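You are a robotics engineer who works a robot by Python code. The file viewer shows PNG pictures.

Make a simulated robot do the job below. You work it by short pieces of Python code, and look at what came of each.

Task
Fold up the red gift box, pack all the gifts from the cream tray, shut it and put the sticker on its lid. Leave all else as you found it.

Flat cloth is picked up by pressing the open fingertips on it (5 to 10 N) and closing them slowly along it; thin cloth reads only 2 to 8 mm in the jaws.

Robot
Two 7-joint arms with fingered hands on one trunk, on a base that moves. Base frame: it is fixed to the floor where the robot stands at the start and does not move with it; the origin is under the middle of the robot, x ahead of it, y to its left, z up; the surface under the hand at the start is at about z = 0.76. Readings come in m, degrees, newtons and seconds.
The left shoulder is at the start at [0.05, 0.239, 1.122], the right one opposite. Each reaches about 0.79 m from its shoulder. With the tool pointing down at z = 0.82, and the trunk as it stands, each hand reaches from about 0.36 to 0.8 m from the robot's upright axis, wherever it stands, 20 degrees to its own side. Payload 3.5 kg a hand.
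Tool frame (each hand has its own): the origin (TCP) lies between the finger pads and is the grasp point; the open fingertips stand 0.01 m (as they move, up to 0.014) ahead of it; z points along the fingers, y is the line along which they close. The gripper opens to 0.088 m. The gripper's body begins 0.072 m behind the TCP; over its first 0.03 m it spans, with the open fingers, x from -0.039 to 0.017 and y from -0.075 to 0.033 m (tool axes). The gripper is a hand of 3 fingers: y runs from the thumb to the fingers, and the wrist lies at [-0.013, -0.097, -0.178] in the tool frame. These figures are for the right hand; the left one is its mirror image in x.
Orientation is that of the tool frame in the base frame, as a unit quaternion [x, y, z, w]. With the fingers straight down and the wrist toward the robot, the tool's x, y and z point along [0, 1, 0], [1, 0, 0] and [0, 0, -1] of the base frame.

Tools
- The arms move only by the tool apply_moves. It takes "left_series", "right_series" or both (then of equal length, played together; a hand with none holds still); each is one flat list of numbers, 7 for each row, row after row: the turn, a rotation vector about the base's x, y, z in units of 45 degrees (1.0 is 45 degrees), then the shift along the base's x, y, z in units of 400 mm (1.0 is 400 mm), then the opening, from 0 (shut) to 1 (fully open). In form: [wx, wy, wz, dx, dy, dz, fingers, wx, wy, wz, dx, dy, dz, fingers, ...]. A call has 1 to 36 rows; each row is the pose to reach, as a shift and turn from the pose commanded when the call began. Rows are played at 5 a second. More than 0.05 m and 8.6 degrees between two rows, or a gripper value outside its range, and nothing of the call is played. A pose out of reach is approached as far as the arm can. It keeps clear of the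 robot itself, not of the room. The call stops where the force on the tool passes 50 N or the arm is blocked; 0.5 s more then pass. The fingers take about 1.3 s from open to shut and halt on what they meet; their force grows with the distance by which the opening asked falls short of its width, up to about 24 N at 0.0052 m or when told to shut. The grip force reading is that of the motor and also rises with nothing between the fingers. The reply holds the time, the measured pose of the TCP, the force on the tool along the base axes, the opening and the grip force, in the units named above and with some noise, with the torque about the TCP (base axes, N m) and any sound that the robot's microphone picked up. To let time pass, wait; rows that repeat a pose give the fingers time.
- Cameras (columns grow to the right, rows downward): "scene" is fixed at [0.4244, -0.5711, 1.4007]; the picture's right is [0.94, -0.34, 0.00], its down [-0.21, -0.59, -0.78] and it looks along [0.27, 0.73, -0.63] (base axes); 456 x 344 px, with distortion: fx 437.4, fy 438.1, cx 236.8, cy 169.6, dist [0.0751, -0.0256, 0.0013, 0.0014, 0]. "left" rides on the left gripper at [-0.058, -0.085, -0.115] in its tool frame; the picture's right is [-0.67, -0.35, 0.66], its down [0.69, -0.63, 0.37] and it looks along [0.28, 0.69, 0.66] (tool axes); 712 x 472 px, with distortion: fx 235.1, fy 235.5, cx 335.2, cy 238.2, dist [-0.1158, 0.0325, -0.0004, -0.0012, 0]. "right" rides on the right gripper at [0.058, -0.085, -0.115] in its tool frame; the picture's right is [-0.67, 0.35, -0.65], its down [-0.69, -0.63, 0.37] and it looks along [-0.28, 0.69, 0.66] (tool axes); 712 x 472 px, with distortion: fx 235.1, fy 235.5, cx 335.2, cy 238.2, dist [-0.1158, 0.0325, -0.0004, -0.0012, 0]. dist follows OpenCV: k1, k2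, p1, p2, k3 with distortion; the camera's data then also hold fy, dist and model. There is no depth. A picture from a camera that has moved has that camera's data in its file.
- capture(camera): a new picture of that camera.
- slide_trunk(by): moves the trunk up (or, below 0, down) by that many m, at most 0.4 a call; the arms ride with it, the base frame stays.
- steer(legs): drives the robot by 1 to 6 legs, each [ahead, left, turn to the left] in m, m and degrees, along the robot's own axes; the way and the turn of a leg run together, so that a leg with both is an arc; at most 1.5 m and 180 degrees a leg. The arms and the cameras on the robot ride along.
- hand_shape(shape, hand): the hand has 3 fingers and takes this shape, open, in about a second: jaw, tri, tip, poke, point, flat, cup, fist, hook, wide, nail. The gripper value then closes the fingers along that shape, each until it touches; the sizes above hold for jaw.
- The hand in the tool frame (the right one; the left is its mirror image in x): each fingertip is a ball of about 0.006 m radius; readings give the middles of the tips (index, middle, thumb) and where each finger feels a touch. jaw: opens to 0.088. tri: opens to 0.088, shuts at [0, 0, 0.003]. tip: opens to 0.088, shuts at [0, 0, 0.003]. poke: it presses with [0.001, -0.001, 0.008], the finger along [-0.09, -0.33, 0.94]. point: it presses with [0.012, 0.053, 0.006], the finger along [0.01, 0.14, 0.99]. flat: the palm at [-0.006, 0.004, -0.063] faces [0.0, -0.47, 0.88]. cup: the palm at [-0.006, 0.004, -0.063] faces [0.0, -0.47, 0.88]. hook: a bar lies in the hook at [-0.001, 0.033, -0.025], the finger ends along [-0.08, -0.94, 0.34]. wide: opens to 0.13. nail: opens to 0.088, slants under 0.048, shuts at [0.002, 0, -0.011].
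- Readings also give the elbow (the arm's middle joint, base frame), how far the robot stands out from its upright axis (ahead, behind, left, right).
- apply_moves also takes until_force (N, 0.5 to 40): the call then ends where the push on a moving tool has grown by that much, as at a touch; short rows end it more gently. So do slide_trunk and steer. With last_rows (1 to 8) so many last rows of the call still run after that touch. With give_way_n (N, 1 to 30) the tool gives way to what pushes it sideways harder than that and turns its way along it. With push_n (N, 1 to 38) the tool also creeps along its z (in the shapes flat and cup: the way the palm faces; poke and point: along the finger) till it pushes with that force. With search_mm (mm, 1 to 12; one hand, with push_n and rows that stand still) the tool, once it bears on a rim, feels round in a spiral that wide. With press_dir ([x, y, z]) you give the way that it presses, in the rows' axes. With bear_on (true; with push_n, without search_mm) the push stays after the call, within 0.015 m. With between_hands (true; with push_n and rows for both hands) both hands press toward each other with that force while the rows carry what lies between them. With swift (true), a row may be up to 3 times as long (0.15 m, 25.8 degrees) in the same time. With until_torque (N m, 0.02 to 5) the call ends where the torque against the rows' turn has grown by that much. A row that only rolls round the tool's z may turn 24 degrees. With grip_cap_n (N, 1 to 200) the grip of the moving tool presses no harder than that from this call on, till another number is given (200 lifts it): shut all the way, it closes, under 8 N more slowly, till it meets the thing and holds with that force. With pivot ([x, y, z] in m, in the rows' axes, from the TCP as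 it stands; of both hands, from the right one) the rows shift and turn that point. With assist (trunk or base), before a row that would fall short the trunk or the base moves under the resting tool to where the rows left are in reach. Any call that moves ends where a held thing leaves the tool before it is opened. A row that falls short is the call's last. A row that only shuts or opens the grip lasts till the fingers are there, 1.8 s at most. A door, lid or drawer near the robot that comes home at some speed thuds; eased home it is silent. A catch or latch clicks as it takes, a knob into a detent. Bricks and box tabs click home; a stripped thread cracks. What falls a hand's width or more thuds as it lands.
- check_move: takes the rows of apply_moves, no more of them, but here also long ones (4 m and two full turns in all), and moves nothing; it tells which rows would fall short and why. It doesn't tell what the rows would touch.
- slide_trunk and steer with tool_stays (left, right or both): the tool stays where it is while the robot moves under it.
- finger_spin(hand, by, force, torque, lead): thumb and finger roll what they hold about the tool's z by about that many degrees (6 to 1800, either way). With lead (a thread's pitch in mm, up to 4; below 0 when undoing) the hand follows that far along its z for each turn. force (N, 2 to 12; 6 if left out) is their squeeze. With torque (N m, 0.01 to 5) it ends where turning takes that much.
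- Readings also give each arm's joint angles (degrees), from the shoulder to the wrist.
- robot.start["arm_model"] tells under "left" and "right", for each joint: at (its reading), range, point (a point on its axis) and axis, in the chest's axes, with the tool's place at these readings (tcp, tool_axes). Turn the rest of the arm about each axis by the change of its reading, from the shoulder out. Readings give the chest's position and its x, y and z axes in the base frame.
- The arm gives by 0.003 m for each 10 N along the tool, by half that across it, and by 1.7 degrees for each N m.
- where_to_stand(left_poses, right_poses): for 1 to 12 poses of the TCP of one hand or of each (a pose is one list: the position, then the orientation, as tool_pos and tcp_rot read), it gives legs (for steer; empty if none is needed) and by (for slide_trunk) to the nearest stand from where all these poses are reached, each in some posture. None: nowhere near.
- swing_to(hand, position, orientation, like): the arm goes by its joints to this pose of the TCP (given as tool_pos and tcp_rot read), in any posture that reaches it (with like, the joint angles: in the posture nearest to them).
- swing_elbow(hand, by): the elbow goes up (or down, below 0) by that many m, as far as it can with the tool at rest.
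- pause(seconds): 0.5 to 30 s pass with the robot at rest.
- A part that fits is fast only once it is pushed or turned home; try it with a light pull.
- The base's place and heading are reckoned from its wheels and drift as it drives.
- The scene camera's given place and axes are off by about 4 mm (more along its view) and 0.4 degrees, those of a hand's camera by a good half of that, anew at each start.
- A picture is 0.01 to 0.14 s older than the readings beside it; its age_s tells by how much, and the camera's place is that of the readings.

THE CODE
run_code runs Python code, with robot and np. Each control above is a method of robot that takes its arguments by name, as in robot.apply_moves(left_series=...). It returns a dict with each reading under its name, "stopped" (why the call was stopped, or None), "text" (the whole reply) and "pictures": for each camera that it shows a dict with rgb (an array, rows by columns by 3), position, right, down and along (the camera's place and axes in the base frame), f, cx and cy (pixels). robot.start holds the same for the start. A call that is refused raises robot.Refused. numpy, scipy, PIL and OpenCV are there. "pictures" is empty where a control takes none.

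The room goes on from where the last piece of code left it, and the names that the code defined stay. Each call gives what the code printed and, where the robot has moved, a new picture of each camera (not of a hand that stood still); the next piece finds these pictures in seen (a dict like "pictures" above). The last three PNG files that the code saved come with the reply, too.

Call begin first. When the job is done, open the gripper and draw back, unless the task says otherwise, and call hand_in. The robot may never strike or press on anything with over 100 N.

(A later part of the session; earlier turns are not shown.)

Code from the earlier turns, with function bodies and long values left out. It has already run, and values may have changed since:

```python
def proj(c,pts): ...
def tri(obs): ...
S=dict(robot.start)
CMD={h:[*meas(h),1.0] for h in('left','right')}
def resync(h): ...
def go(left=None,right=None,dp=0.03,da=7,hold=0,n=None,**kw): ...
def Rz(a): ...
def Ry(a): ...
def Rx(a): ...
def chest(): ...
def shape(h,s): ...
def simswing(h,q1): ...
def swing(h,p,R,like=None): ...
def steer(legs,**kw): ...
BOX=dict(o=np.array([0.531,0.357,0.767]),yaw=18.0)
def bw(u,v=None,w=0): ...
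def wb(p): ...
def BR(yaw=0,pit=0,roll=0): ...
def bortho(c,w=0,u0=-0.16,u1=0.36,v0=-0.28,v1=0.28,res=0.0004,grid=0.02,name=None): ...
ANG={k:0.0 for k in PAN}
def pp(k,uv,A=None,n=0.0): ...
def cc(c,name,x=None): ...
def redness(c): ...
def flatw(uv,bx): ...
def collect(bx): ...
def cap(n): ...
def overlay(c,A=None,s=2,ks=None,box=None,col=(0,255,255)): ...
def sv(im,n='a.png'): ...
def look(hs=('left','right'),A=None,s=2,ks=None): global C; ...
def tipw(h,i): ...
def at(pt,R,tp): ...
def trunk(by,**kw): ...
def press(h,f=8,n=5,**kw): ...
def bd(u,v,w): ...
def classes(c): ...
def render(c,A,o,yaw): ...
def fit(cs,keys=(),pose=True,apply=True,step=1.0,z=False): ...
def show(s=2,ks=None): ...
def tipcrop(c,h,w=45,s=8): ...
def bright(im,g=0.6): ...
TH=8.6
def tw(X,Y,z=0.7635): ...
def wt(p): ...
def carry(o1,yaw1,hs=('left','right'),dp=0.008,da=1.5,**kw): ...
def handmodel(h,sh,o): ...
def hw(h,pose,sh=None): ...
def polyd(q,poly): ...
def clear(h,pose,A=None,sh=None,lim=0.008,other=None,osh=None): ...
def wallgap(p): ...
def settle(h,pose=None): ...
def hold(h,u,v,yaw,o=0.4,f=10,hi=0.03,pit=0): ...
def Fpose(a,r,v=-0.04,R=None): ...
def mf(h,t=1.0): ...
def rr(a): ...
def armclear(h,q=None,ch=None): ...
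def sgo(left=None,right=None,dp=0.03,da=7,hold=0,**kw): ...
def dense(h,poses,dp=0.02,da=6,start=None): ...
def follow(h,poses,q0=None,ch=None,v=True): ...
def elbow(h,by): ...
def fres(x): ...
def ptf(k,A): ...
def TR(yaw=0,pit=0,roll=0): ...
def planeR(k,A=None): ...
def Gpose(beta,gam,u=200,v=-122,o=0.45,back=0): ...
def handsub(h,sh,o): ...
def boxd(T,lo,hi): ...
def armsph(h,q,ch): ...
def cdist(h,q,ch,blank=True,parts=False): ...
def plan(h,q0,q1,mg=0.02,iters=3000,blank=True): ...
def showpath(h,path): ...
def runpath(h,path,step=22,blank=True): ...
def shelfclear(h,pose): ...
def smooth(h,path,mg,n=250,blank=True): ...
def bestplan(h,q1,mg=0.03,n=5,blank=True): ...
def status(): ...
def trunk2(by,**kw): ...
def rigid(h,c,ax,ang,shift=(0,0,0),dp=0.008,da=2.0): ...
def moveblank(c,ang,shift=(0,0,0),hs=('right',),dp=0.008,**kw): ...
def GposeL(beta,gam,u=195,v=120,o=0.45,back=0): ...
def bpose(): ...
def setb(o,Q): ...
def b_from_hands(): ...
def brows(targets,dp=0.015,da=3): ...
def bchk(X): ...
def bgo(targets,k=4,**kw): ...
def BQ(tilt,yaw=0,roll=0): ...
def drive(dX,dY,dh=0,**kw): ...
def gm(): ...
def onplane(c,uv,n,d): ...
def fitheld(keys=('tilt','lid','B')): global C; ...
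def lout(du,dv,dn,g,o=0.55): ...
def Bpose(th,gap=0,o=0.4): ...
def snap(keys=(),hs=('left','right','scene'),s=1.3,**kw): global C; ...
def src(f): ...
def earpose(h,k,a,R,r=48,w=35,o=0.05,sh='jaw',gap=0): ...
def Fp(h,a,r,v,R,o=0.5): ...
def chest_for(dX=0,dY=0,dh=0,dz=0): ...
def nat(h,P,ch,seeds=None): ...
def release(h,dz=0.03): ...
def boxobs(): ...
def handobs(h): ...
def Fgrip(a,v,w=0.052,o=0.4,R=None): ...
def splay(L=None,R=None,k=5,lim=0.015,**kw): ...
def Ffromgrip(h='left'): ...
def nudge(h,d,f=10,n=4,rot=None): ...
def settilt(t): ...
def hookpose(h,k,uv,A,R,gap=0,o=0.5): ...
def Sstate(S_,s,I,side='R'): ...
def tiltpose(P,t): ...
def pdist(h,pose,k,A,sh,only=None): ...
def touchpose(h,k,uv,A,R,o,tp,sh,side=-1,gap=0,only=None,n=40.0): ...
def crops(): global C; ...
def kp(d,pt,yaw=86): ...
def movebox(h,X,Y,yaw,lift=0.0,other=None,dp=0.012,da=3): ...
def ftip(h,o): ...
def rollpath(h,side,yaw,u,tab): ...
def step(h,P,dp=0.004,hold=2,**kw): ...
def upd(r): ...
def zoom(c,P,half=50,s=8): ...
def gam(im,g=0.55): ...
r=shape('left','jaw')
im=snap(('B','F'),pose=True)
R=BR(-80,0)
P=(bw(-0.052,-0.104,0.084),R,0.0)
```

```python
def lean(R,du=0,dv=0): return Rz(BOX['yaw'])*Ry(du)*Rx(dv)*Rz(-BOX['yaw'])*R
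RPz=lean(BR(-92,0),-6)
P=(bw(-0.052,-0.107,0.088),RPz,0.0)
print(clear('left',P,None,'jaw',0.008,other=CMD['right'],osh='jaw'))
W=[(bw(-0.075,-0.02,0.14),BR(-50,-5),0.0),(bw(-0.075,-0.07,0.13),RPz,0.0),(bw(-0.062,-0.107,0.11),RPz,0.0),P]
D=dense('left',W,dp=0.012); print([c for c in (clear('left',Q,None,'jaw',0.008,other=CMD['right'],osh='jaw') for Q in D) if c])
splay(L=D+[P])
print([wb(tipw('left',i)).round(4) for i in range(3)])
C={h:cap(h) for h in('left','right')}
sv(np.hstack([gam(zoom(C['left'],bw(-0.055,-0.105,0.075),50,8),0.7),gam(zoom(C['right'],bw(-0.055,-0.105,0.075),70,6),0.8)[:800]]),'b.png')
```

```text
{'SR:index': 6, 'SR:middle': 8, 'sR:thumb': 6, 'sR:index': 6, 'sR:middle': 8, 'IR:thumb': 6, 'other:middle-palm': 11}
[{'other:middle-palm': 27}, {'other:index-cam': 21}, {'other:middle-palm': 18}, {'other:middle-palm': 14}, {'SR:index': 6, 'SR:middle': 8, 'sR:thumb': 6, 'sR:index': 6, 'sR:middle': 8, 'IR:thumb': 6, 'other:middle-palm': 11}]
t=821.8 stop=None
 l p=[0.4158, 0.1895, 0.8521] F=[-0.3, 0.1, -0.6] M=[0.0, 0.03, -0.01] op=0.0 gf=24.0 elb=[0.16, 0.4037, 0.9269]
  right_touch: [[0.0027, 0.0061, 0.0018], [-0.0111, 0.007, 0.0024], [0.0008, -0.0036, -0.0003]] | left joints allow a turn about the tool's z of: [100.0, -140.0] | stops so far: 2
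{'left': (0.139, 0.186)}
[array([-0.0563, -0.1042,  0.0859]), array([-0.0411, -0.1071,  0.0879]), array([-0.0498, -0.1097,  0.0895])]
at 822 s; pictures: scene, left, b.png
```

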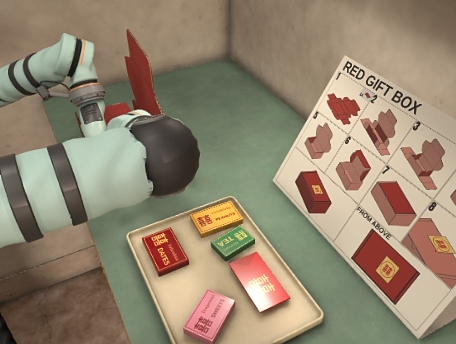

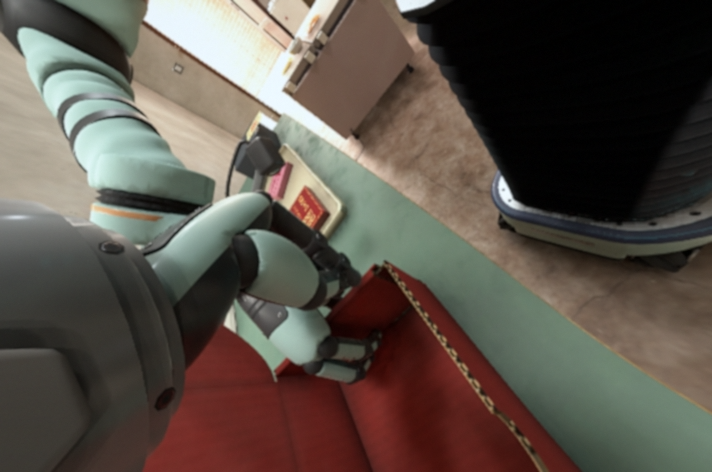

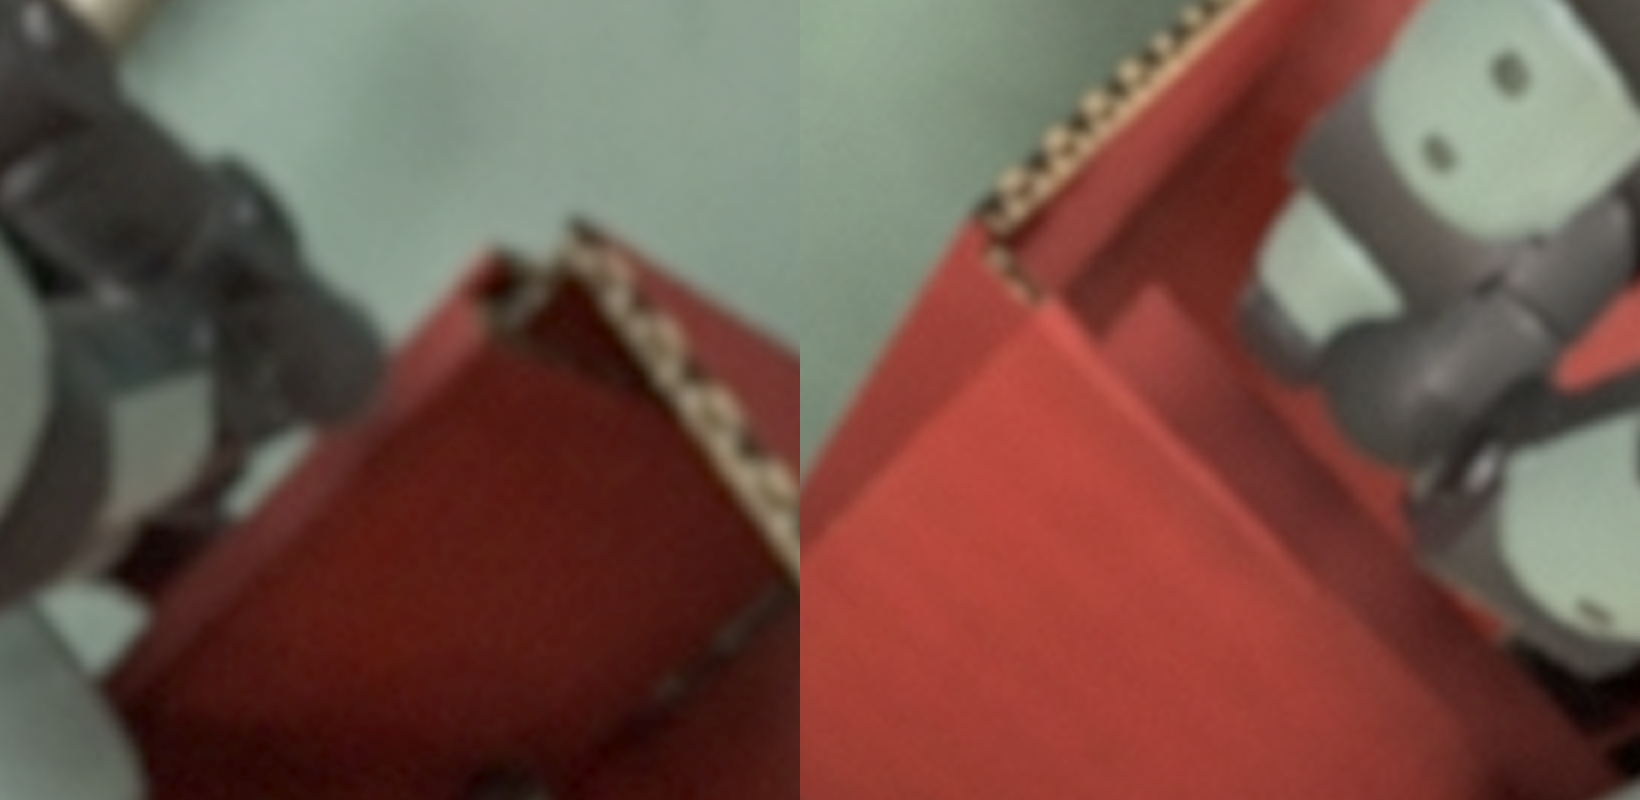

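```python
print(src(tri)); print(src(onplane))
def unz(c,P,half,s,xy): uv=proj(c,np.atleast_2d(P))[0]; return uv-half+np.array(xy,float)/s
Pz=bw(-0.055,-0.105,0.075)
for nm,a,b in (('S top outer',(488,245),(1048-800,303)),('strip inner',(490,340),(1155-800,288)),('F top corner',(580,220),(980-800,208))):
    ua=unz(C['left'],Pz,50,8,a); ub=unz(C['right'],Pz,70,6,b)
    try:
        x=tri([(C['left'],ua),(C['right'],ub)])
    except Exception as e:
        x=tri(C['left'],ua,C['right'],ub)
    print(nm,x, wb(x[0] if isinstance(x,tuple) else x).round(4))
```

```text
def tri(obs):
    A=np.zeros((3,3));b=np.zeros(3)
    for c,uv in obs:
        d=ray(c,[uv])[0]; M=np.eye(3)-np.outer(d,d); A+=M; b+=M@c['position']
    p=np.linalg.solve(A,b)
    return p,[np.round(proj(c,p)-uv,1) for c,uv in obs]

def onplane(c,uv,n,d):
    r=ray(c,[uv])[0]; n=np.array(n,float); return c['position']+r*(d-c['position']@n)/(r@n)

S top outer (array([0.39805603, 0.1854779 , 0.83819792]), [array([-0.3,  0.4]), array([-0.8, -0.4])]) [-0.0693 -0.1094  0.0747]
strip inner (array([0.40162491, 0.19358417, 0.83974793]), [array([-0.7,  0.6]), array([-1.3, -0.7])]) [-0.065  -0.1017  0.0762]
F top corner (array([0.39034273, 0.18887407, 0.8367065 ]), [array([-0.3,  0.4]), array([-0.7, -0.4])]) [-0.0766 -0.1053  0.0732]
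at 822 s; pictures: none, as the robot has not moved
```

```python
r_=robot.apply_moves(right_series=[0,0,0,0,0,0,0.0]*3,grip_cap_n=6); upd(r_); print(S['right_opening'],S['right_finger_force'])
p,R,o=CMD['left']; p=p+bd(0,0.0005,0)
for dz in np.arange(0.003,0.0225,0.0015):
    r_=robot.apply_moves(left_series=[0,0,0,0,0,(-0.003 if dz<0.0031 else -0.0015)/0.4,0.0]*3); upd(r_)
    print(round(dz,4),wb(tipw('left',0)).round(4),S['left_wrist_force'],S['right_opening'],S['right_wrist_force'],r_['stopped'])
    if S['left_wrist_force'][2]>27 or r_['stopped'] or wb(tipw('left',0))[2]<0.073: break
resync('left')
C={h:cap(h) for h in('left','right')}
sv(np.hstack([gam(zoom(C['left'],bw(-0.055,-0.105,0.075),50,8),0.7),gam(zoom(C['right'],bw(-0.055,-0.105,0.075),70,6),0.8)[:800]]),'b.png')
```

```text
0.0101 6.3
0.003 [-0.0564 -0.1057  0.0808] [-0.1, 0.8, -0.9] 0.0112 [1.2, 1.7, 2.0] None
0.0045 [-0.0568 -0.1047  0.0796] [0.0, 0.1, -0.7] 0.0113 [1.7, 1.2, 2.5] None
0.006 [-0.0564 -0.1067  0.0804] [-0.9, -0.5, 2.9] 0.0113 [2.9, 0.3, 2.5] None
0.0075 [-0.0565 -0.1066  0.0802] [-0.3, -0.9, 5.8] 0.011 [1.8, 1.6, 2.6] None
0.009 [-0.0546 -0.1077  0.0804] [-1.1, -2.3, 8.1] 0.011 [1.4, 1.3, 3.0] None
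0.0105 [-0.0555 -0.1083  0.0805] [-0.6, -5.7, 10.1] 0.0111 [2.2, 2.3, 1.1] None
0.012 [-0.0556 -0.1083  0.0803] [2.0, -5.7, 11.4] 0.0111 [1.8, 2.9, 0.9] None
   >> heard: click, click
0.0135 [-0.0548 -0.1076  0.0809] [-0.6, -5.5, 13.9] 0.0111 [2.4, 2.7, 0.7] None
0.015 [-0.0547 -0.1057  0.0804] [-1.3, -7.0, 16.5] 0.0113 [2.5, 2.7, 0.9] None
0.0165 [-0.0548 -0.1058  0.0803] [1.2, -7.4, 18.9] 0.0113 [1.8, 2.8, 1.2] None
0.018 [-0.056  -0.1051  0.0797] [-2.3, -8.2, 23.9] 0.0111 [3.4, 3.7, 1.3] None
0.0195 [-0.0563 -0.1064  0.0802] [-3.0, -9.9, 26.4] 0.0111 [3.2, 3.6, 1.0] None
0.021 [-0.0561 -0.106   0.0791] [-0.8, -10.1, 30.1] 0.0109 [4.0, 4.4, 1.4] None
at 833 s; pictures: scene, left, b.png
```

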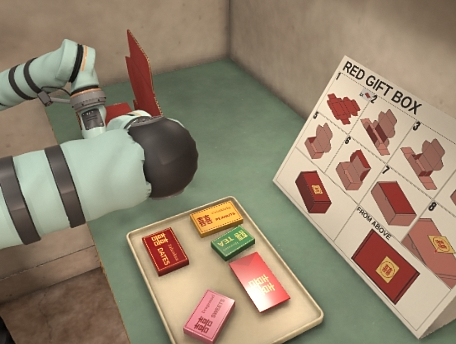

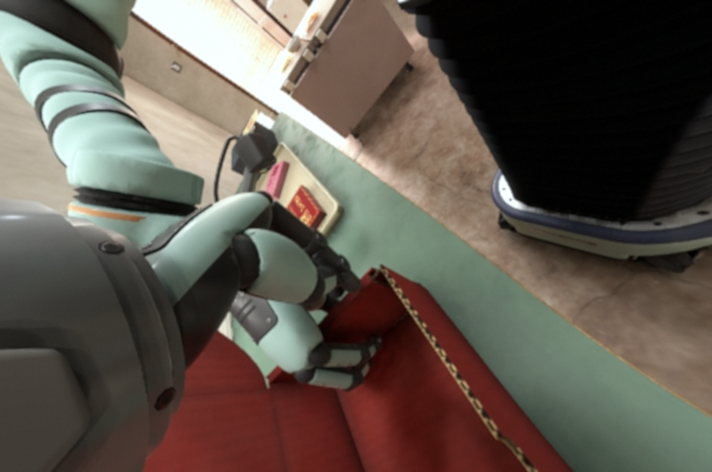

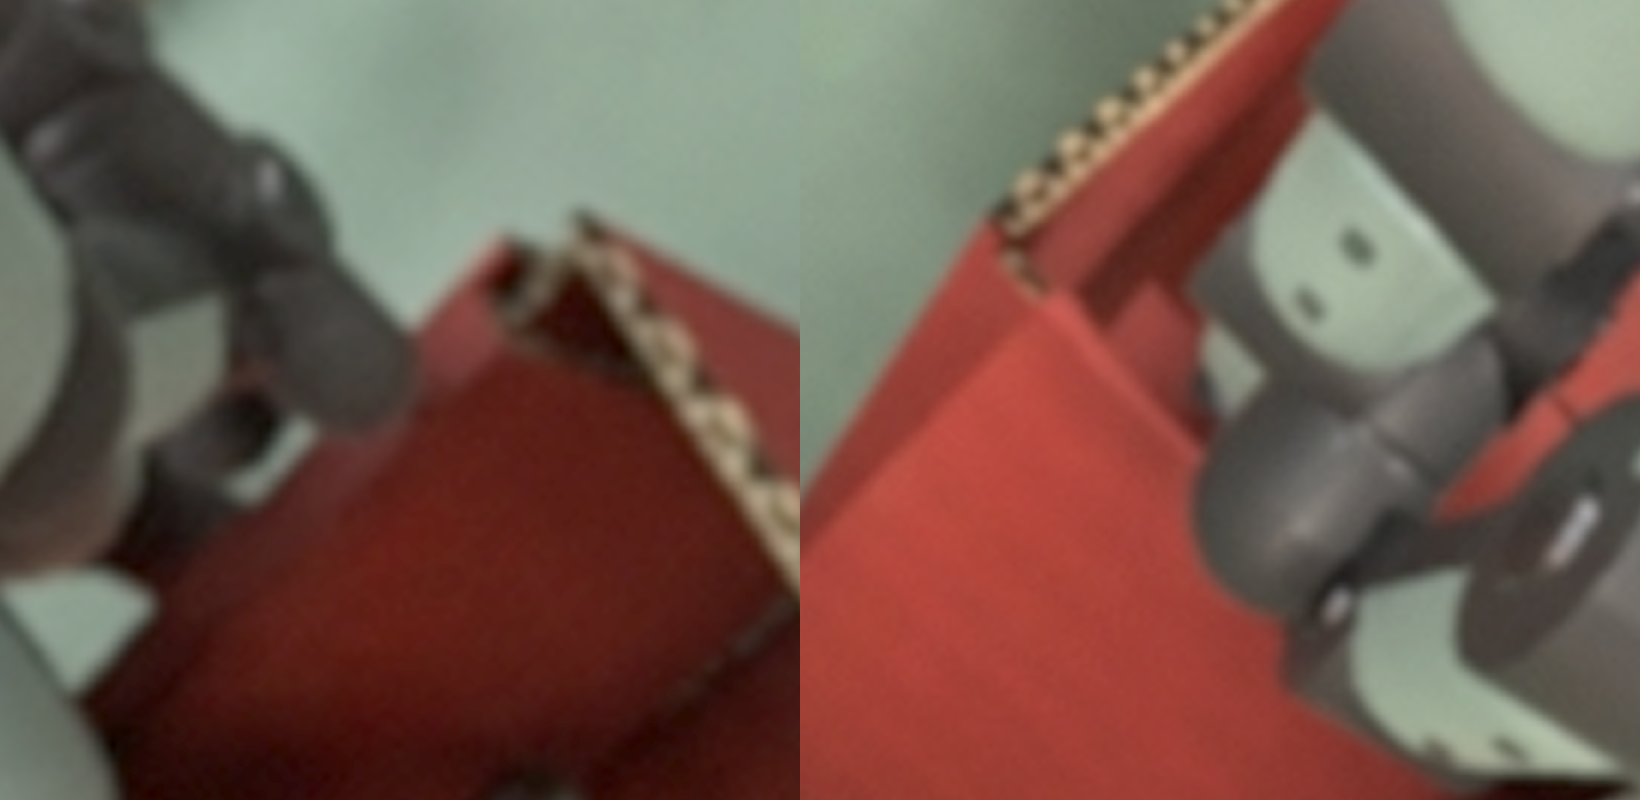

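```python
release('left',0.04)
sgo(left=(bw(-0.07,-0.03,0.13),BR(-75,-3),0.3),quiet=True)
resync('right'); p,R,o=CMD['right']
for o in (0.18,0.3,0.5):
    r_=step('right',(p,R,o),hold=2,grip_cap_n=200); print(r_.get('right_touch'))
sgo(right=(p+[0,0,0.085],R,0.5),quiet=True)
ANG.update(SR=90,sR=90,IR=90)
im=snap(('B','F'),pose=True); sv(im,'a.png'); sv(gam(zoom(C['left'],bw(0,-0.1,0.03),80,6),0.65),'b.png')
```

```text
[-0.0051 -0.1086  0.0168] [-0.3, 0.2, 0.7] 0.0139 0.1 None []
None
[-0.0052 -0.1086  0.0167] [0.2, 0.5, 0.2] 0.0228 0.1 None []
None
[-0.0052 -0.1086  0.0167] [-0.4, -0.2, 0.4] 0.0408 0.1 None []
None
fit [0.4579 0.3012 0.7635] 4.04 {'B': 90.1, 'F': 85.7} gain 954
at 842 s; pictures: scene, right, left, a.png, b.png
```

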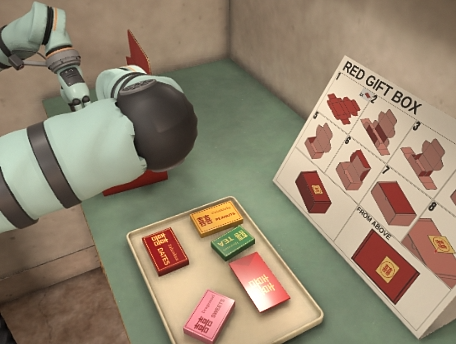

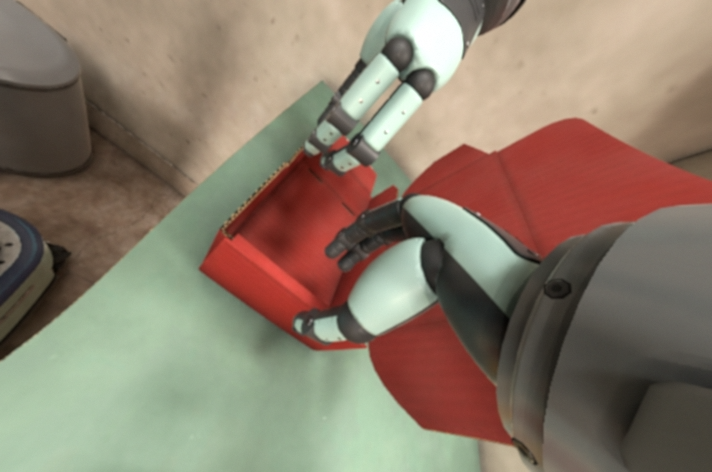

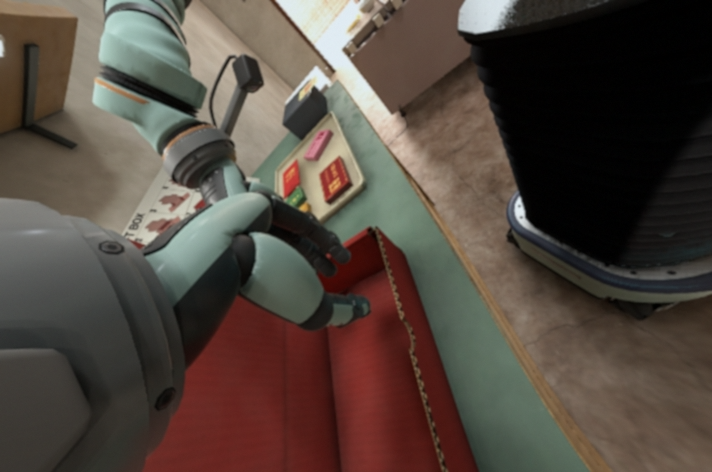

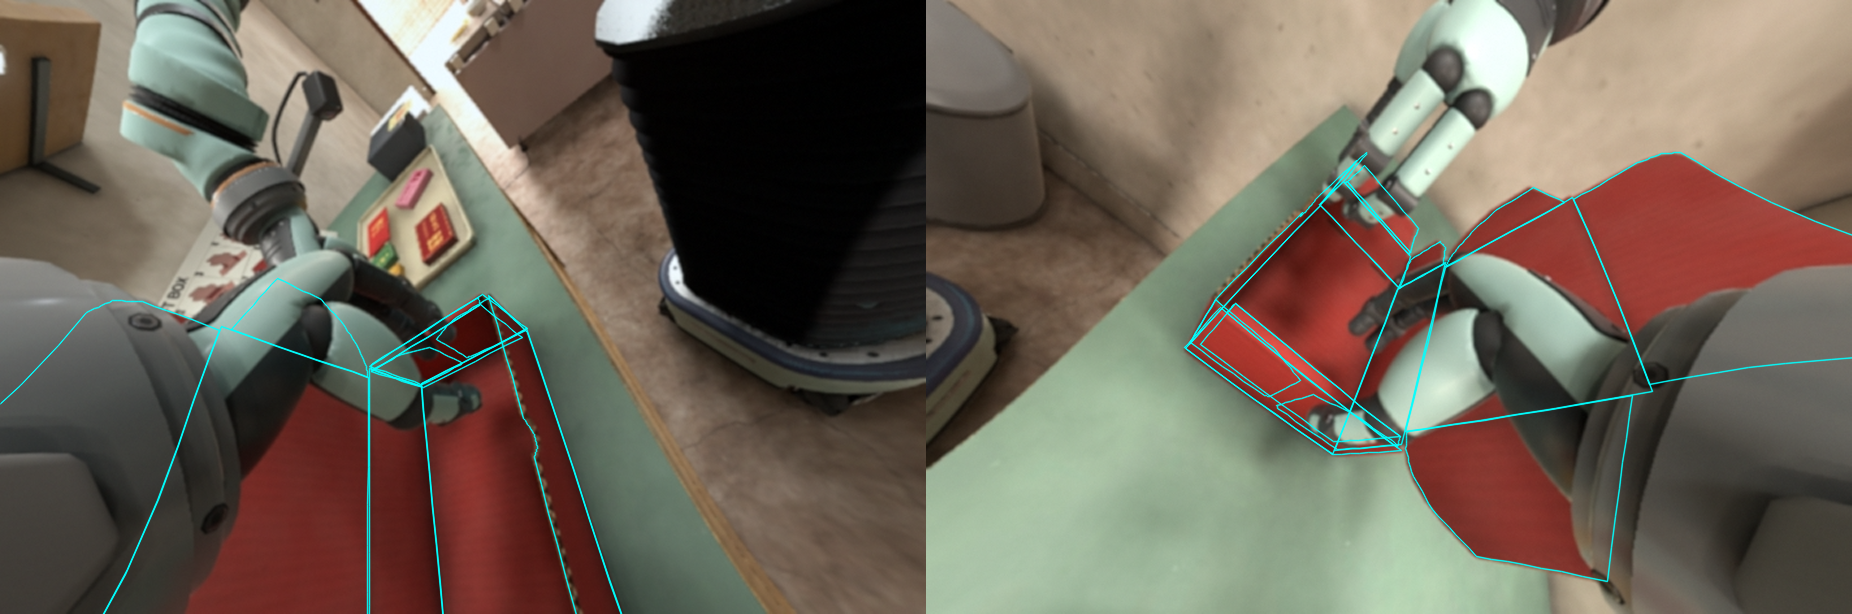

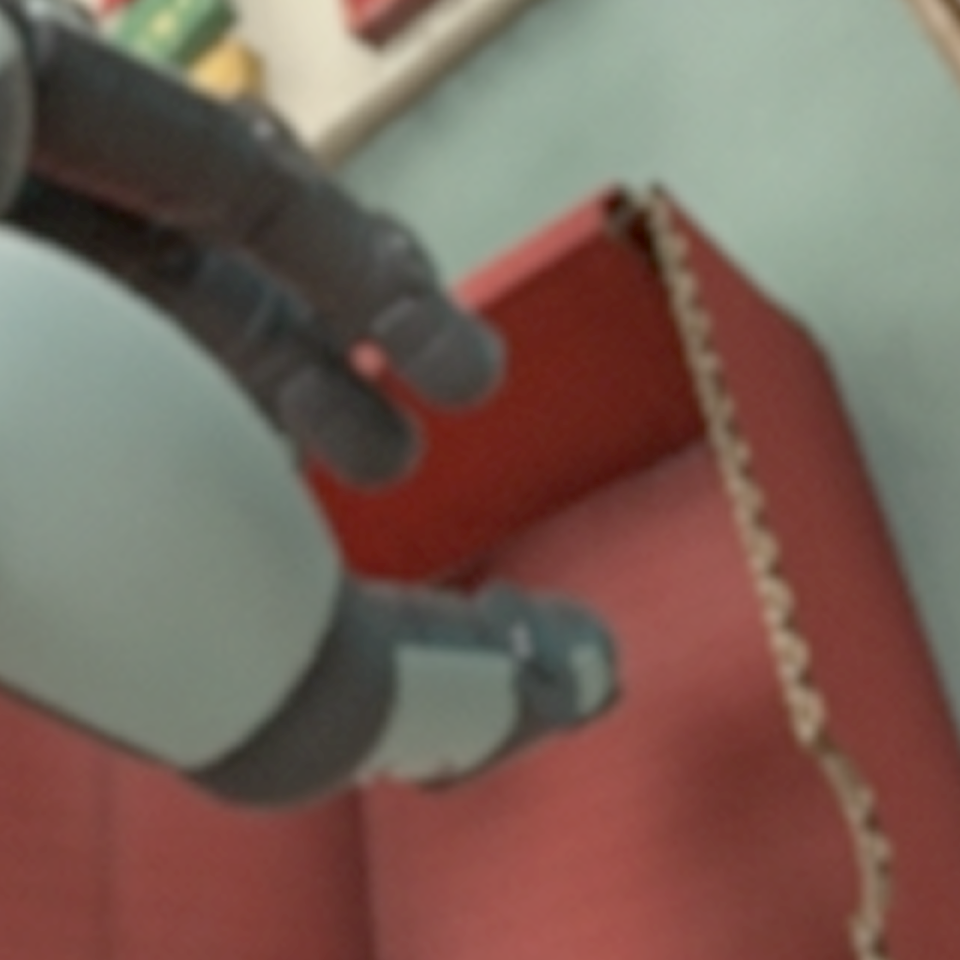

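```python
ANG.update(eFR=90,eBR=90)
sv0=dict(BOX)
def tests_left():
    RS=BR(-85,-24)
    return [('right',(bw(0,-0.106,0.045),BR(90))),('right',(bw(-0.05,0.107,0.088),lean(BR(92),-6))),
     ('left',(bw(0.085,0.16,0.024),lean(BR(-70,-28),14))),('left',(bw(0.017,0.10,0.027),BR(-78,-28))),
     ('left',(bw(-0.09,0.16,0.024),lean(BR(-70,-25),-12))),('left',(bw(-0.02,0.10,0.025),BR(-90,-25))),
     ('left',hookpose('left','IL',(-45,251),ANG,RS,3)),('left',hookpose('left','IL',(-8,248),Sstate(88,9,9,'L'),RS)),('left',(bw(-0.005,0.04,0.01),BR(-86,3)))]
for X,Y,psi in ((0.50,0.165,25),(0.52,0.165,35),(0.49,0.15,15)):
    BOX['o']=tw(X,Y,0.7635); BOX['yaw']=TH+psi
    for cfg in ((0,0,0),(0,-0.06,0),(0,-0.06,10)):
        ch=chest_for(*cfg); print((X,Y,psi),cfg)
        out=[]
        for h,P in tests_left():
            b=nat(h,P,ch); out.append(None if b is None else (h[0],round(b[0]),int(b[1][3]),armclear(h,b[1],ch)))
        print('   ',out)
BOX.update(sv0)
```

```text
(0.5, 0.165, 25) (0, 0, 0)
    [('r', 44, 73, (0.097, 0.563)), ('r', 44, 81, (0.141, 0.396)), ('l', 38, 66, (0.066, 0.094)), ('l', 49, 90, (0.065, 0.124)), ('l', 22, 122, (0.108, 0.093)), ('l', 40, 91, (0.069, 0.116)), ('l', 31, 91, (0.049, 0.076)), ('l', 44, 99, (0.181, 0.099)), ('l', 56, 88, (0.097, 0.148))]
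(0.5, 0.165, 25) (0, -0.06, 0)
    [('r', 47, 62, (0.097, 0.563)), ('r', 36, 63, (0.172, 0.396)), ('l', 30, 50, (0.066, 0.094)), ('l', 39, 81, (0.065, 0.161)), ('l', 30, 114, (0.109, 0.149)), ('l', 31, 83, (0.069, 0.157)), ('l', 22, 79, (0.049, 0.087)), ('l', 35, 92, (0.186, 0.145)), ('l', 59, 84, (0.097, 0.186))]
(0.5, 0.165, 25) (0, -0.06, 10)
    [('r', 48, 78, (0.092, 0.563)), ('r', 48, 80, (0.141, 0.396)), ('l', 21, 22, (0.066, 0.094)), ('l', 40, 69, (0.065, 0.175)), ('l', 36, 107, (0.108, 0.164)), ('l', 32, 71, (0.069, 0.172)), ('l', 26, 69, (0.049, 0.087)), ('l', 36, 81, (0.186, 0.167)), ('l', 53, 70, (0.096, 0.204))]
(0.52, 0.165, 35) (0, 0, 0)
    [('r', 37, 50, (0.097, 0.547)), ('r', 45, 78, (0.144, 0.407)), ('l', 50, 79, (0.066, 0.099)), ('l', 46, 97, (0.065, 0.125)), ('l', 14, 129, (0.115, 0.112)), ('l', 45, 98, (0.069, 0.118)), ('l', 40, 104, (0.066, 0.091)), ('l', 39, 105, (0.18, 0.104)), ('l', 55, 88, (0.097, 0.156))]
(0.52, 0.165, 35) (0, -0.06, 0)
    [('r', 28, 29, (0.097, 0.547)), ('r', 33, 60, (0.152, 0.407)), ('l', 40, 67, (0.066, 0.112)), ('l', 52, 90, (0.065, 0.17)), ('l', 21, 123, (0.115, 0.147)), ('l', 44, 91, (0.069, 0.166)), ('l', 33, 93, (0.066, 0.127)), ('l', 45, 99, (0.187, 0.147)), ('l', 58, 85, (0.097, 0.193))]
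(0.52, 0.165, 35) (0, -0.06, 10)
    [('r', 39, 58, (0.097, 0.547)), ('r', 50, 78, (0.144, 0.407)), ('l', 42, 52, (0.066, 0.112)), ('l', 53, 79, (0.065, 0.185)), ('l', 27, 116, (0.115, 0.175)), ('l', 45, 80, (0.069, 0.181)), ('l', 37, 86, (0.066, 0.127)), ('l', 49, 88, (0.187, 0.168)), ('l', 56, 71, (0.097, 0.203))]
(0.49, 0.15, 15) (0, 0, 0)
    [('r', 53, 90, (0.082, 0.591)), ('r', 50, 85, (0.172, 0.4)), ('l', 30, 49, (0.066, 0.1)), ('l', 39, 81, (0.065, 0.133)), ('l', 30, 113, (0.091, 0.094)), ('l', 31, 82, (0.069, 0.124)), ('l', 23, 78, (0.036, 0.072)), ('l', 34, 92, (0.175, 0.109)), ('l', 58, 85, (0.097, 0.155))]
(0.49, 0.15, 15) (0, -0.06, 0)
    [('r', 56, 81, (0.083, 0.591)), ('r', 38, 68, (0.172, 0.401)), ('l', 22, 24, (0.066, 0.1)), ('l', 30, 72, (0.065, 0.167)), ('l', 36, 104, (0.091, 0.143)), ('l', 23, 74, (0.069, 0.162)), ('l', 15, 64, (0.036, 0.072)), ('l', 26, 85, (0.182, 0.156)), ('l', 53, 82, (0.097, 0.193))]
(0.49, 0.15, 15) (0, -0.06, 10)
    [('r', 49, 94, (0.08, 0.591)), ('r', 51, 84, (0.172, 0.401)), None, ('l', 31, 57, (0.065, 0.173)), ('l', 40, 97, (0.091, 0.153)), ('l', 24, 59, (0.069, 0.178)), ('l', 18, 50, (0.036, 0.072)), ('l', 26, 72, (0.185, 0.175)), ('l', 50, 67, (0.097, 0.223))]
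at 842 s; pictures: none, as the robot has not moved
```

```python
sgo(left=(tw(0.33,0.33,0.90),TR(-45,-10),0.3),quiet=True)
G=(bw(-0.004,-0.106,0.045),BR(90),0.45)
sgo(right=(G[0]+[0,0,0.05],G[1],0.45),quiet=True); sgo(right=G,dp=0.015,quiet=True)
step('right',(G[0],G[1],0.0),hold=2)
go(right=(G[0]+[0,0,0.002],G[1],0.0),quiet=True)
movebox('right',0.50,0.165,TH+25)
BOX['yaw']-=2
im=snap(('B','F'),pose=True,step=2); sv(im,'a.png'); print(wt(BOX['o']),BOX['yaw']-TH)
```

```text
[-0.005  -0.1051  0.0434] [0.7, -0.2, -0.9] 0.0019 24.1 None []
t=852.1 stop=None
 r p=[0.5214, 0.1475, 0.8111] F=[-0.5, 0.3, 0.2] M=[0.01, -0.01, 0.01] op=0.0016 gf=23.9 elb=[0.4834, -0.1892, 1.0546]
  right_touch: [[0.0053, 0.004, 0.0033], [-0.0083, 0.0028, 0.0025], [0.0014, -0.0058, 0.0033]] | right joints allow a turn about the tool's z of: [40.0, -200.0] | stops so far: 2
{'right': (0.102, 0.567)}
fit [0.4764 0.2446 0.7635] 30.58 {'B': 90.1, 'F': 82.0} gain 6358
[0.50767085 0.17061611 0.7635    ] 21.975304258433177
at 852 s; pictures: scene, right, left, a.png
```

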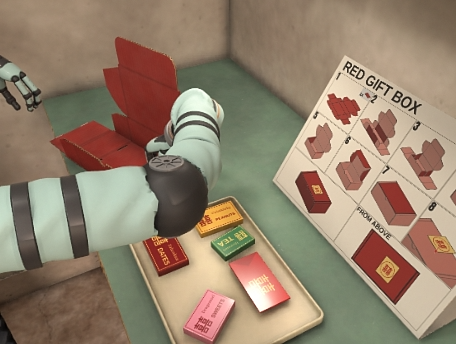

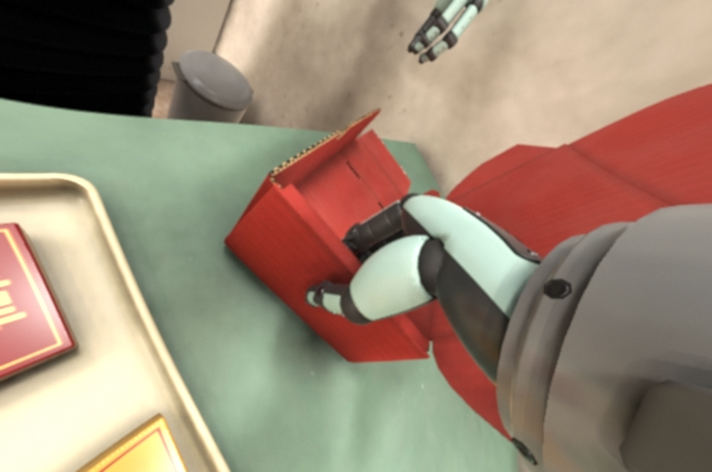

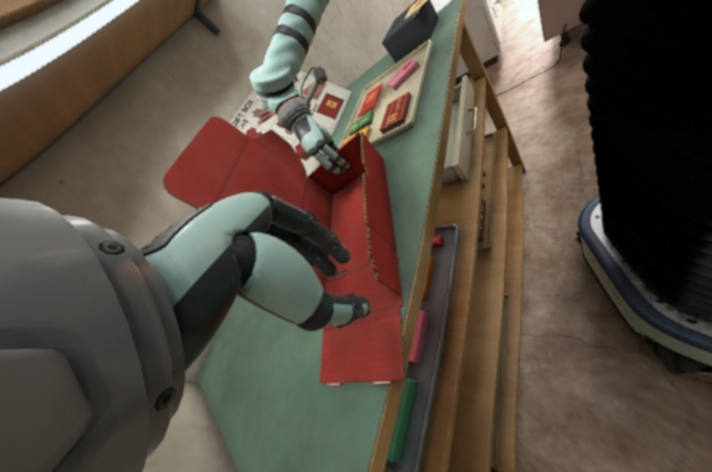

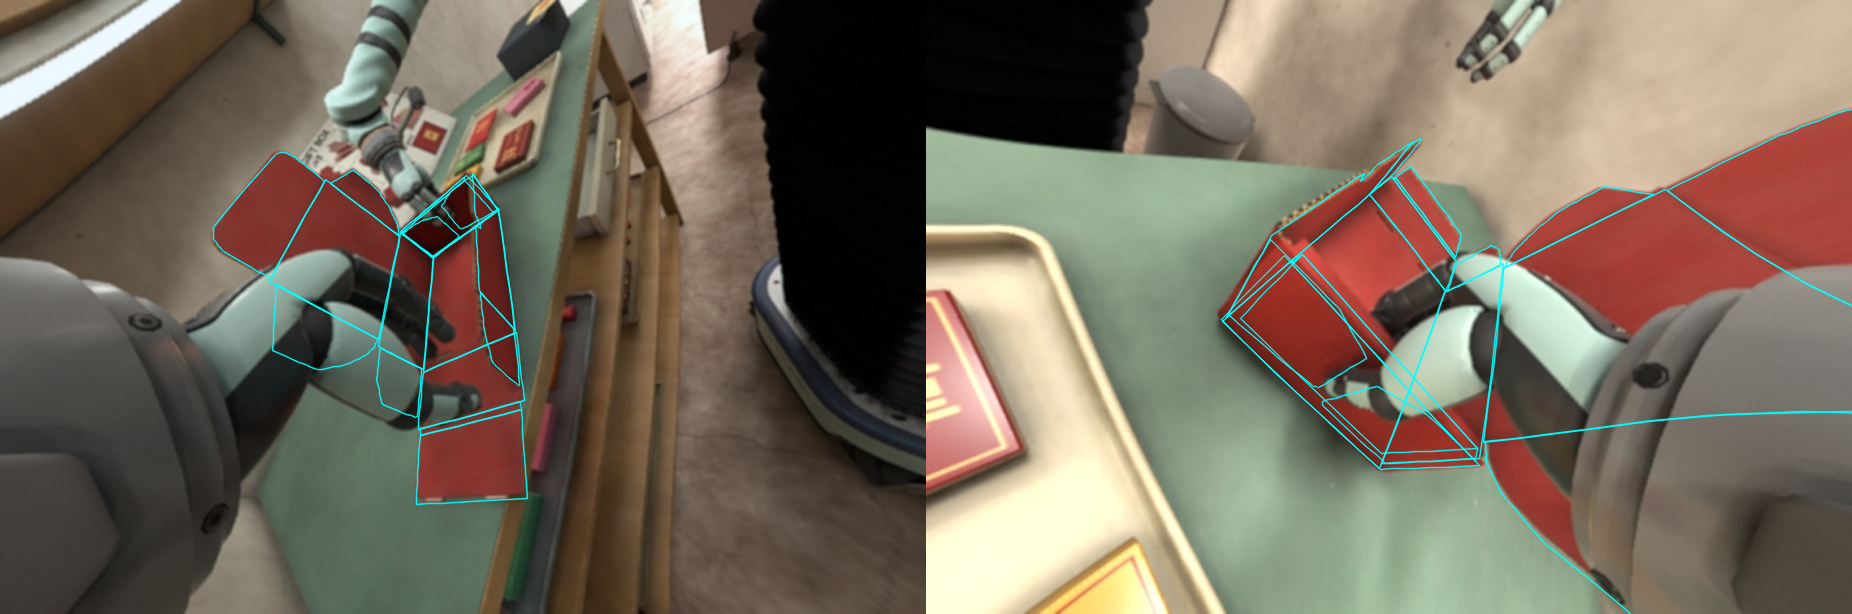

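```python
movebox('right',0.497,0.168,TH+26)
resync('right'); p,R,o=CMD['right']
step('right',(p-[0,0,0.002],R,0.0),hold=1)
step('right',(CMD['right'][0],R,0.4),hold=2)
sgo(right=(p+[0,0,0.055],R,0.4),quiet=True)
im=snap(('B','F'),pose=True,step=1.5); print(wt(BOX['o']),BOX['yaw']-TH)
HR=(bw(0.0,-0.02,0.0085),BR(85,0),0.75); print(clear('right',HR,None,'jaw',0.02))
sgo(right=(bw(0.0,-0.02,0.10),HR[1],0.75),quiet=True)
sgo(right=(bw(0.0,-0.02,0.03),HR[1],0.75),quiet=True)
hold('right',0.0,-0.02,85,o=0.75,f=18,hi=0.012)
im=snap(('B','F','DL'),pose=True); sv(im,'a.png'); print(wt(BOX['o']),BOX['yaw']-TH,wt(bw(-0.045,0.251,0)))
```

```text
t=852.9 stop=None
 r p=[0.5184, 0.1458, 0.8112] F=[0.0, 0.4, -0.2] M=[-0.02, -0.02, -0.06] op=0.0012 gf=24.1 elb=[0.4825, -0.1855, 1.0536]
  right_touch: [[0.0063, 0.0033, 0.0029], [-0.0078, 0.003, 0.0035], [0.0007, -0.0053, 0.0035]] | right joints allow a turn about the tool's z of: [40.0, -90.0] | stops so far: 2
{'right': (0.101, 0.565)}
[-0.0091 -0.1082  0.0444] [0.1, 0.3, -0.4] 0.0012 24.2 None []
[-0.0094 -0.108   0.0445] [0.8, 0.6, 0.3] 0.0343 0.1 None []
fit [0.466  0.2384 0.7635] 33.72 {'B': 90.1, 'F': 85.1} gain 1415
[0.49639382 0.16600281 0.7635    ] 25.119372985420775
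{'base:thumb': 1, 'base:index': 0, 'base:middle': 0, 'lid:flange': 19, 'lid:wrist': 16, 'T:wrist': 20, 'DR:flange': 19, 'DR:wrist': 12, 'table:thumb': 4, 'table:index': 3, 'table:middle': 3}
t=862.1 stop=None
 r p=[0.4771, 0.2212, 0.7728] F=[0.7, 0.9, 18.0] M=[-0.05, -0.08, -0.07] op=0.0641 gf=0.1 elb=[0.4715, -0.1296, 1.0286]
  right_touch: [-, [-0.0074, 0.038, 0.0093], [0.0038, -0.0452, 0.0084]] | right joints allow a turn about the tool's z of: [20.0, -50.0] | stops so far: 2
fit [0.4682 0.2389 0.7635] 34.29 {'B': 90.3, 'F': 85.0, 'DL': 0.3} gain 4501
[0.49862494 0.16625393 0.7635    ] 25.688421211720694 [0.34926981 0.37293979 0.7635    ]
at 862 s; pictures: scene, right, a.png
```

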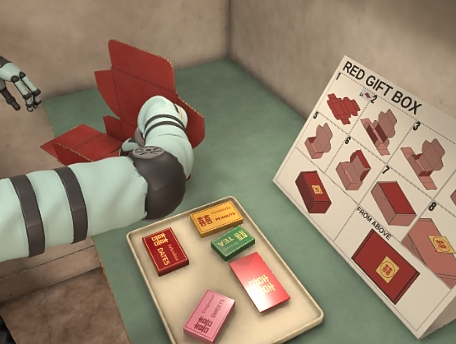

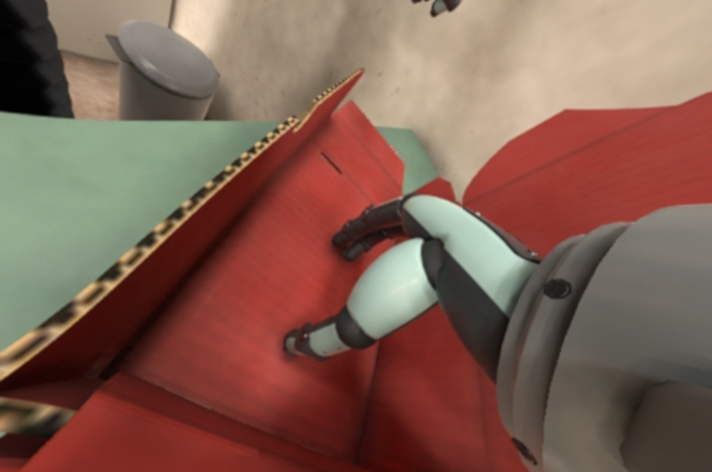

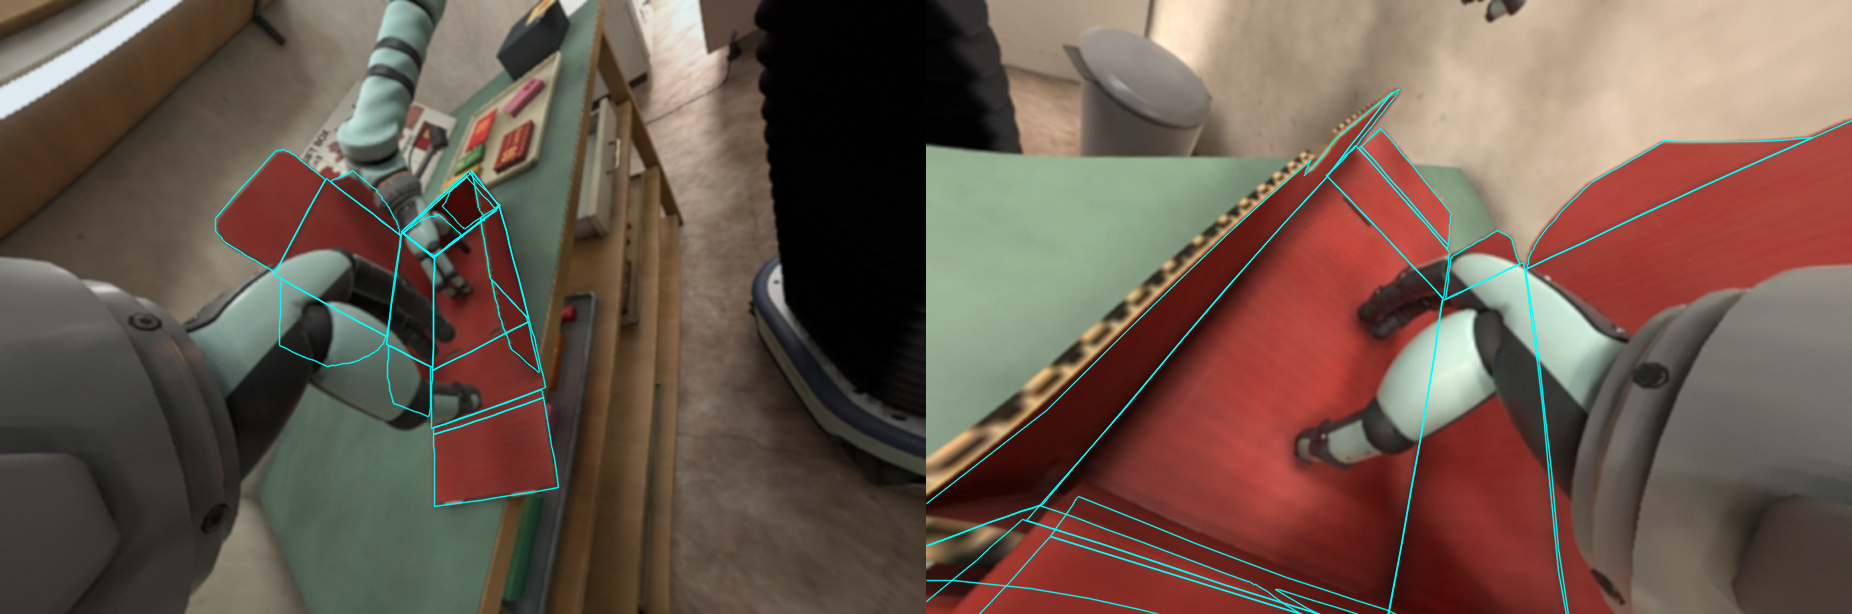

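```python
ANG.update(DL=0,B=90,F=86)
def earplan(h,k,tab,yaws,leans,pit):
    out=[]; oh='left' if h=='right' else 'right'
    for a,r,w in tab:
        R=lean(BR(np.interp(a,[0,120],yaws),pit),np.interp(a,[0,60,120],leans))
        P=earpose(h,k,a,R,r=r,w=w); out.append(P); A=dict(ANG,**{k:a})
        print(a,wb(P[0]).round(3),clear(h,P,A,'jaw',lim=0.010,other=CMD[oh],osh='jaw'))
    return out
TABF=[(a,np.interp(a,[0,60,120],[50,48,43]),np.interp(a,[0,90],[23,20])) for a in (0,15,30,45,60,75,90,105,118,128)]
EPF=earplan('left','eFL',TABF,[-70,-90],[-12,-8,0],-25)
TABB=[(a,np.interp(a,[0,60,120],[52,50,45]),23) for a in (0,15,30,45,60,75,90,105,118,128)]
EPB=earplan('left','eBL',TABB,[-70,-80],[14,12,2],-28)
preF=(EPF[0][0]+bd(-0.015,0.005,0),EPF[0][1],0.05); preF2=(preF[0]+bd(-0.005,0,0.08),EPF[0][1],0.05)
follow('left',[preF2,preF]+EPF[::3])
```

```text
0 [-0.092  0.158  0.024] {'eFL:middle': 1}
15 [-0.081  0.161  0.024] {'eFL:middle': 1}
30 [-0.068  0.163  0.025] {'eFL:middle': 2}
45 [-0.056  0.161  0.025] {'eFL:index': 9, 'eFL:middle': 2}
60 [-0.043  0.156  0.026] {'eFL:index': 6, 'eFL:middle': 2}
75 [-0.032  0.146  0.026] {'eFL:index': 3, 'eFL:middle': 2}
90 [-0.024  0.135  0.026] {'eFL:index': 2, 'eFL:middle': 3}
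105 [-0.02   0.122  0.026] {'eFL:index': 2, 'eFL:middle': 6}
118 [-0.019  0.11   0.026] {'eFL:index': 2, 'eFL:middle': 9}
128 [-0.02   0.1    0.026] {'eFL:index': 2}
0 [0.084 0.16  0.025] {'eBL:thumb': 2, 'eBL:index': 6}
15 [0.068 0.16  0.025] {'eBL:thumb': 3, 'eBL:index': 2}
30 [0.056 0.158 0.025] {'eBL:thumb': 7, 'eBL:index': 2}
45 [0.046 0.155 0.025] {'eBL:index': 2}
60 [0.037 0.15  0.025] {'eBL:index': 2}
75 [0.029 0.143 0.025] {'eBL:index': 2, 'eBL:middle': 8}
90 [0.022 0.133 0.025] {'eBL:index': 2, 'eBL:middle': 5}
105 [0.018 0.121 0.026] {'eBL:index': 3, 'eBL:middle': 2}
118 [0.016 0.111 0.026] {'eBL:index': 6, 'eBL:middle': 2}
128 [0.016 0.103 0.026] {'eBL:index': 9, 'eBL:middle': 2}
   [  9.  37.   7. 135.  96. -75. -17.] marg 9 elb [-0.11  0.39  0.83] (0.185, 0.158)
   [  3.  28.   3. 126.  94. -72. -36.] marg 18 elb [-0.12  0.34  0.81] (0.124, 0.197)
   [  6.  28.   3. 123.  93. -72. -35.] marg 21 elb [-0.11  0.35  0.8 ] (0.112, 0.195)
   [ 17.  34.   1. 111. 105. -78. -37.] marg 33 elb [-0.06  0.39  0.82] (0.086, 0.156)
   [ 29.  35.  -6.  98. 113. -84. -37.] marg 46 elb [-0.    0.41  0.84] (0.07, 0.145)
   [ 36.  33. -11.  92. 116. -87. -35.] marg 48 elb [0.04 0.41 0.85] (0.07, 0.157)
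at 862 s; pictures: none, as the robot has not moved
```

```python
resync('left')
D=dense('left',[preF2,preF]); print([c for c in (clear('left',P,None,'jaw',0.008) for P in D) if c])
splay(L=D)
im=snap(('B',),pose=True); sv(im,'a.png')
EPF=earplan('left','eFL',TABF,[-70,-90],[-12,-8,0],-25)
splay(L=dense('left',EPF,dp=0.007,da=4),k=8); print(mf('left',3))
sgo(left=(EPF[-1][0]+bd(0.0,0.06,0.01),EPF[-1][1],0.05),dp=0.01,quiet=True)
sgo(left=(bw(0.0,0.2,0.08),BR(-80,-22),0.05))
ANG['eFL']=92
im=snap(('B',),pose=True); sv(im,'b.png')
```

```text
[]
t=865.4 stop=None
 l p=[0.2907, 0.3108, 0.7871] F=[0.2, 0.5, 0.0] M=[0.02, -0.03, 0.02] op=0.0039 gf=0.1 elb=[-0.1169, 0.3427, 0.8048]
  right_touch: [[0.0079, 0.0403, 0.0102], [-0.0069, 0.0373, 0.0107], [0.0033, -0.0424, 0.0086]] | left joints allow a turn about the tool's z of: [220.0, -60.0] | stops so far: 2
{'left': (0.125, 0.2)}
fit [0.4654 0.239  0.7635] 33.8 {'B': 90.3} gain 6802
0 [-0.092  0.158  0.024] {'eFL:middle': 1}
15 [-0.081  0.161  0.024] {'eFL:middle': 1}
30 [-0.068  0.163  0.025] {'eFL:middle': 2}
45 [-0.056  0.161  0.025] {'eFL:index': 9, 'eFL:middle': 2}
60 [-0.043  0.156  0.026] {'eFL:index': 6, 'eFL:middle': 2}
75 [-0.032  0.146  0.026] {'eFL:index': 3, 'eFL:middle': 2}
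90 [-0.024  0.135  0.026] {'eFL:index': 2, 'eFL:middle': 3}
105 [-0.02   0.122  0.026] {'eFL:index': 2, 'eFL:middle': 6}
118 [-0.019  0.11   0.026] {'eFL:index': 2, 'eFL:middle': 9}
128 [-0.02   0.1    0.026] {'eFL:index': 2}
t=871.2 stop=None
 l p=[0.3964, 0.3104, 0.7921] F=[-0.7, 0.9, 0.0] M=[0.0, -0.03, -0.01] op=0.0039 gf=0.0 elb=[0.0363, 0.4149, 0.8522]
  left_touch: [[-0.0082, 0.0211, -0.006], -, -] | right_touch: [[0.0087, 0.0408, 0.0093], [-0.0068, 0.0356, 0.0101], [0.0029, -0.0419, 0.0093]] | left joints allow a turn about the tool's z of: [210.0, -150.0] | stops so far: 2
{'left': (0.075, 0.156)}
[0.25 0.55 0.2 ]
t=877.5 stop=None
 l p=[0.3566, 0.4046, 0.8463] F=[-0.5, 0.8, -0.1] M=[-0.04, -0.01, 0.05] op=0.0024 gf=0.1 elb=[-0.009, 0.4612, 0.887]
  right_touch: [[0.0088, 0.0418, 0.01], [-0.0072, 0.0363, 0.0098], [0.0026, -0.0423, 0.0094]] | left joints allow a turn about the tool's z of: [210.0, -130.0] | stops so far: 2
{'left': (0.136, 0.092)}
fit [0.4727 0.2394 0.7635] 35.07 {'B': 91.5} gain 16142
at 877 s; pictures: scene, left, a.png, b.png
```

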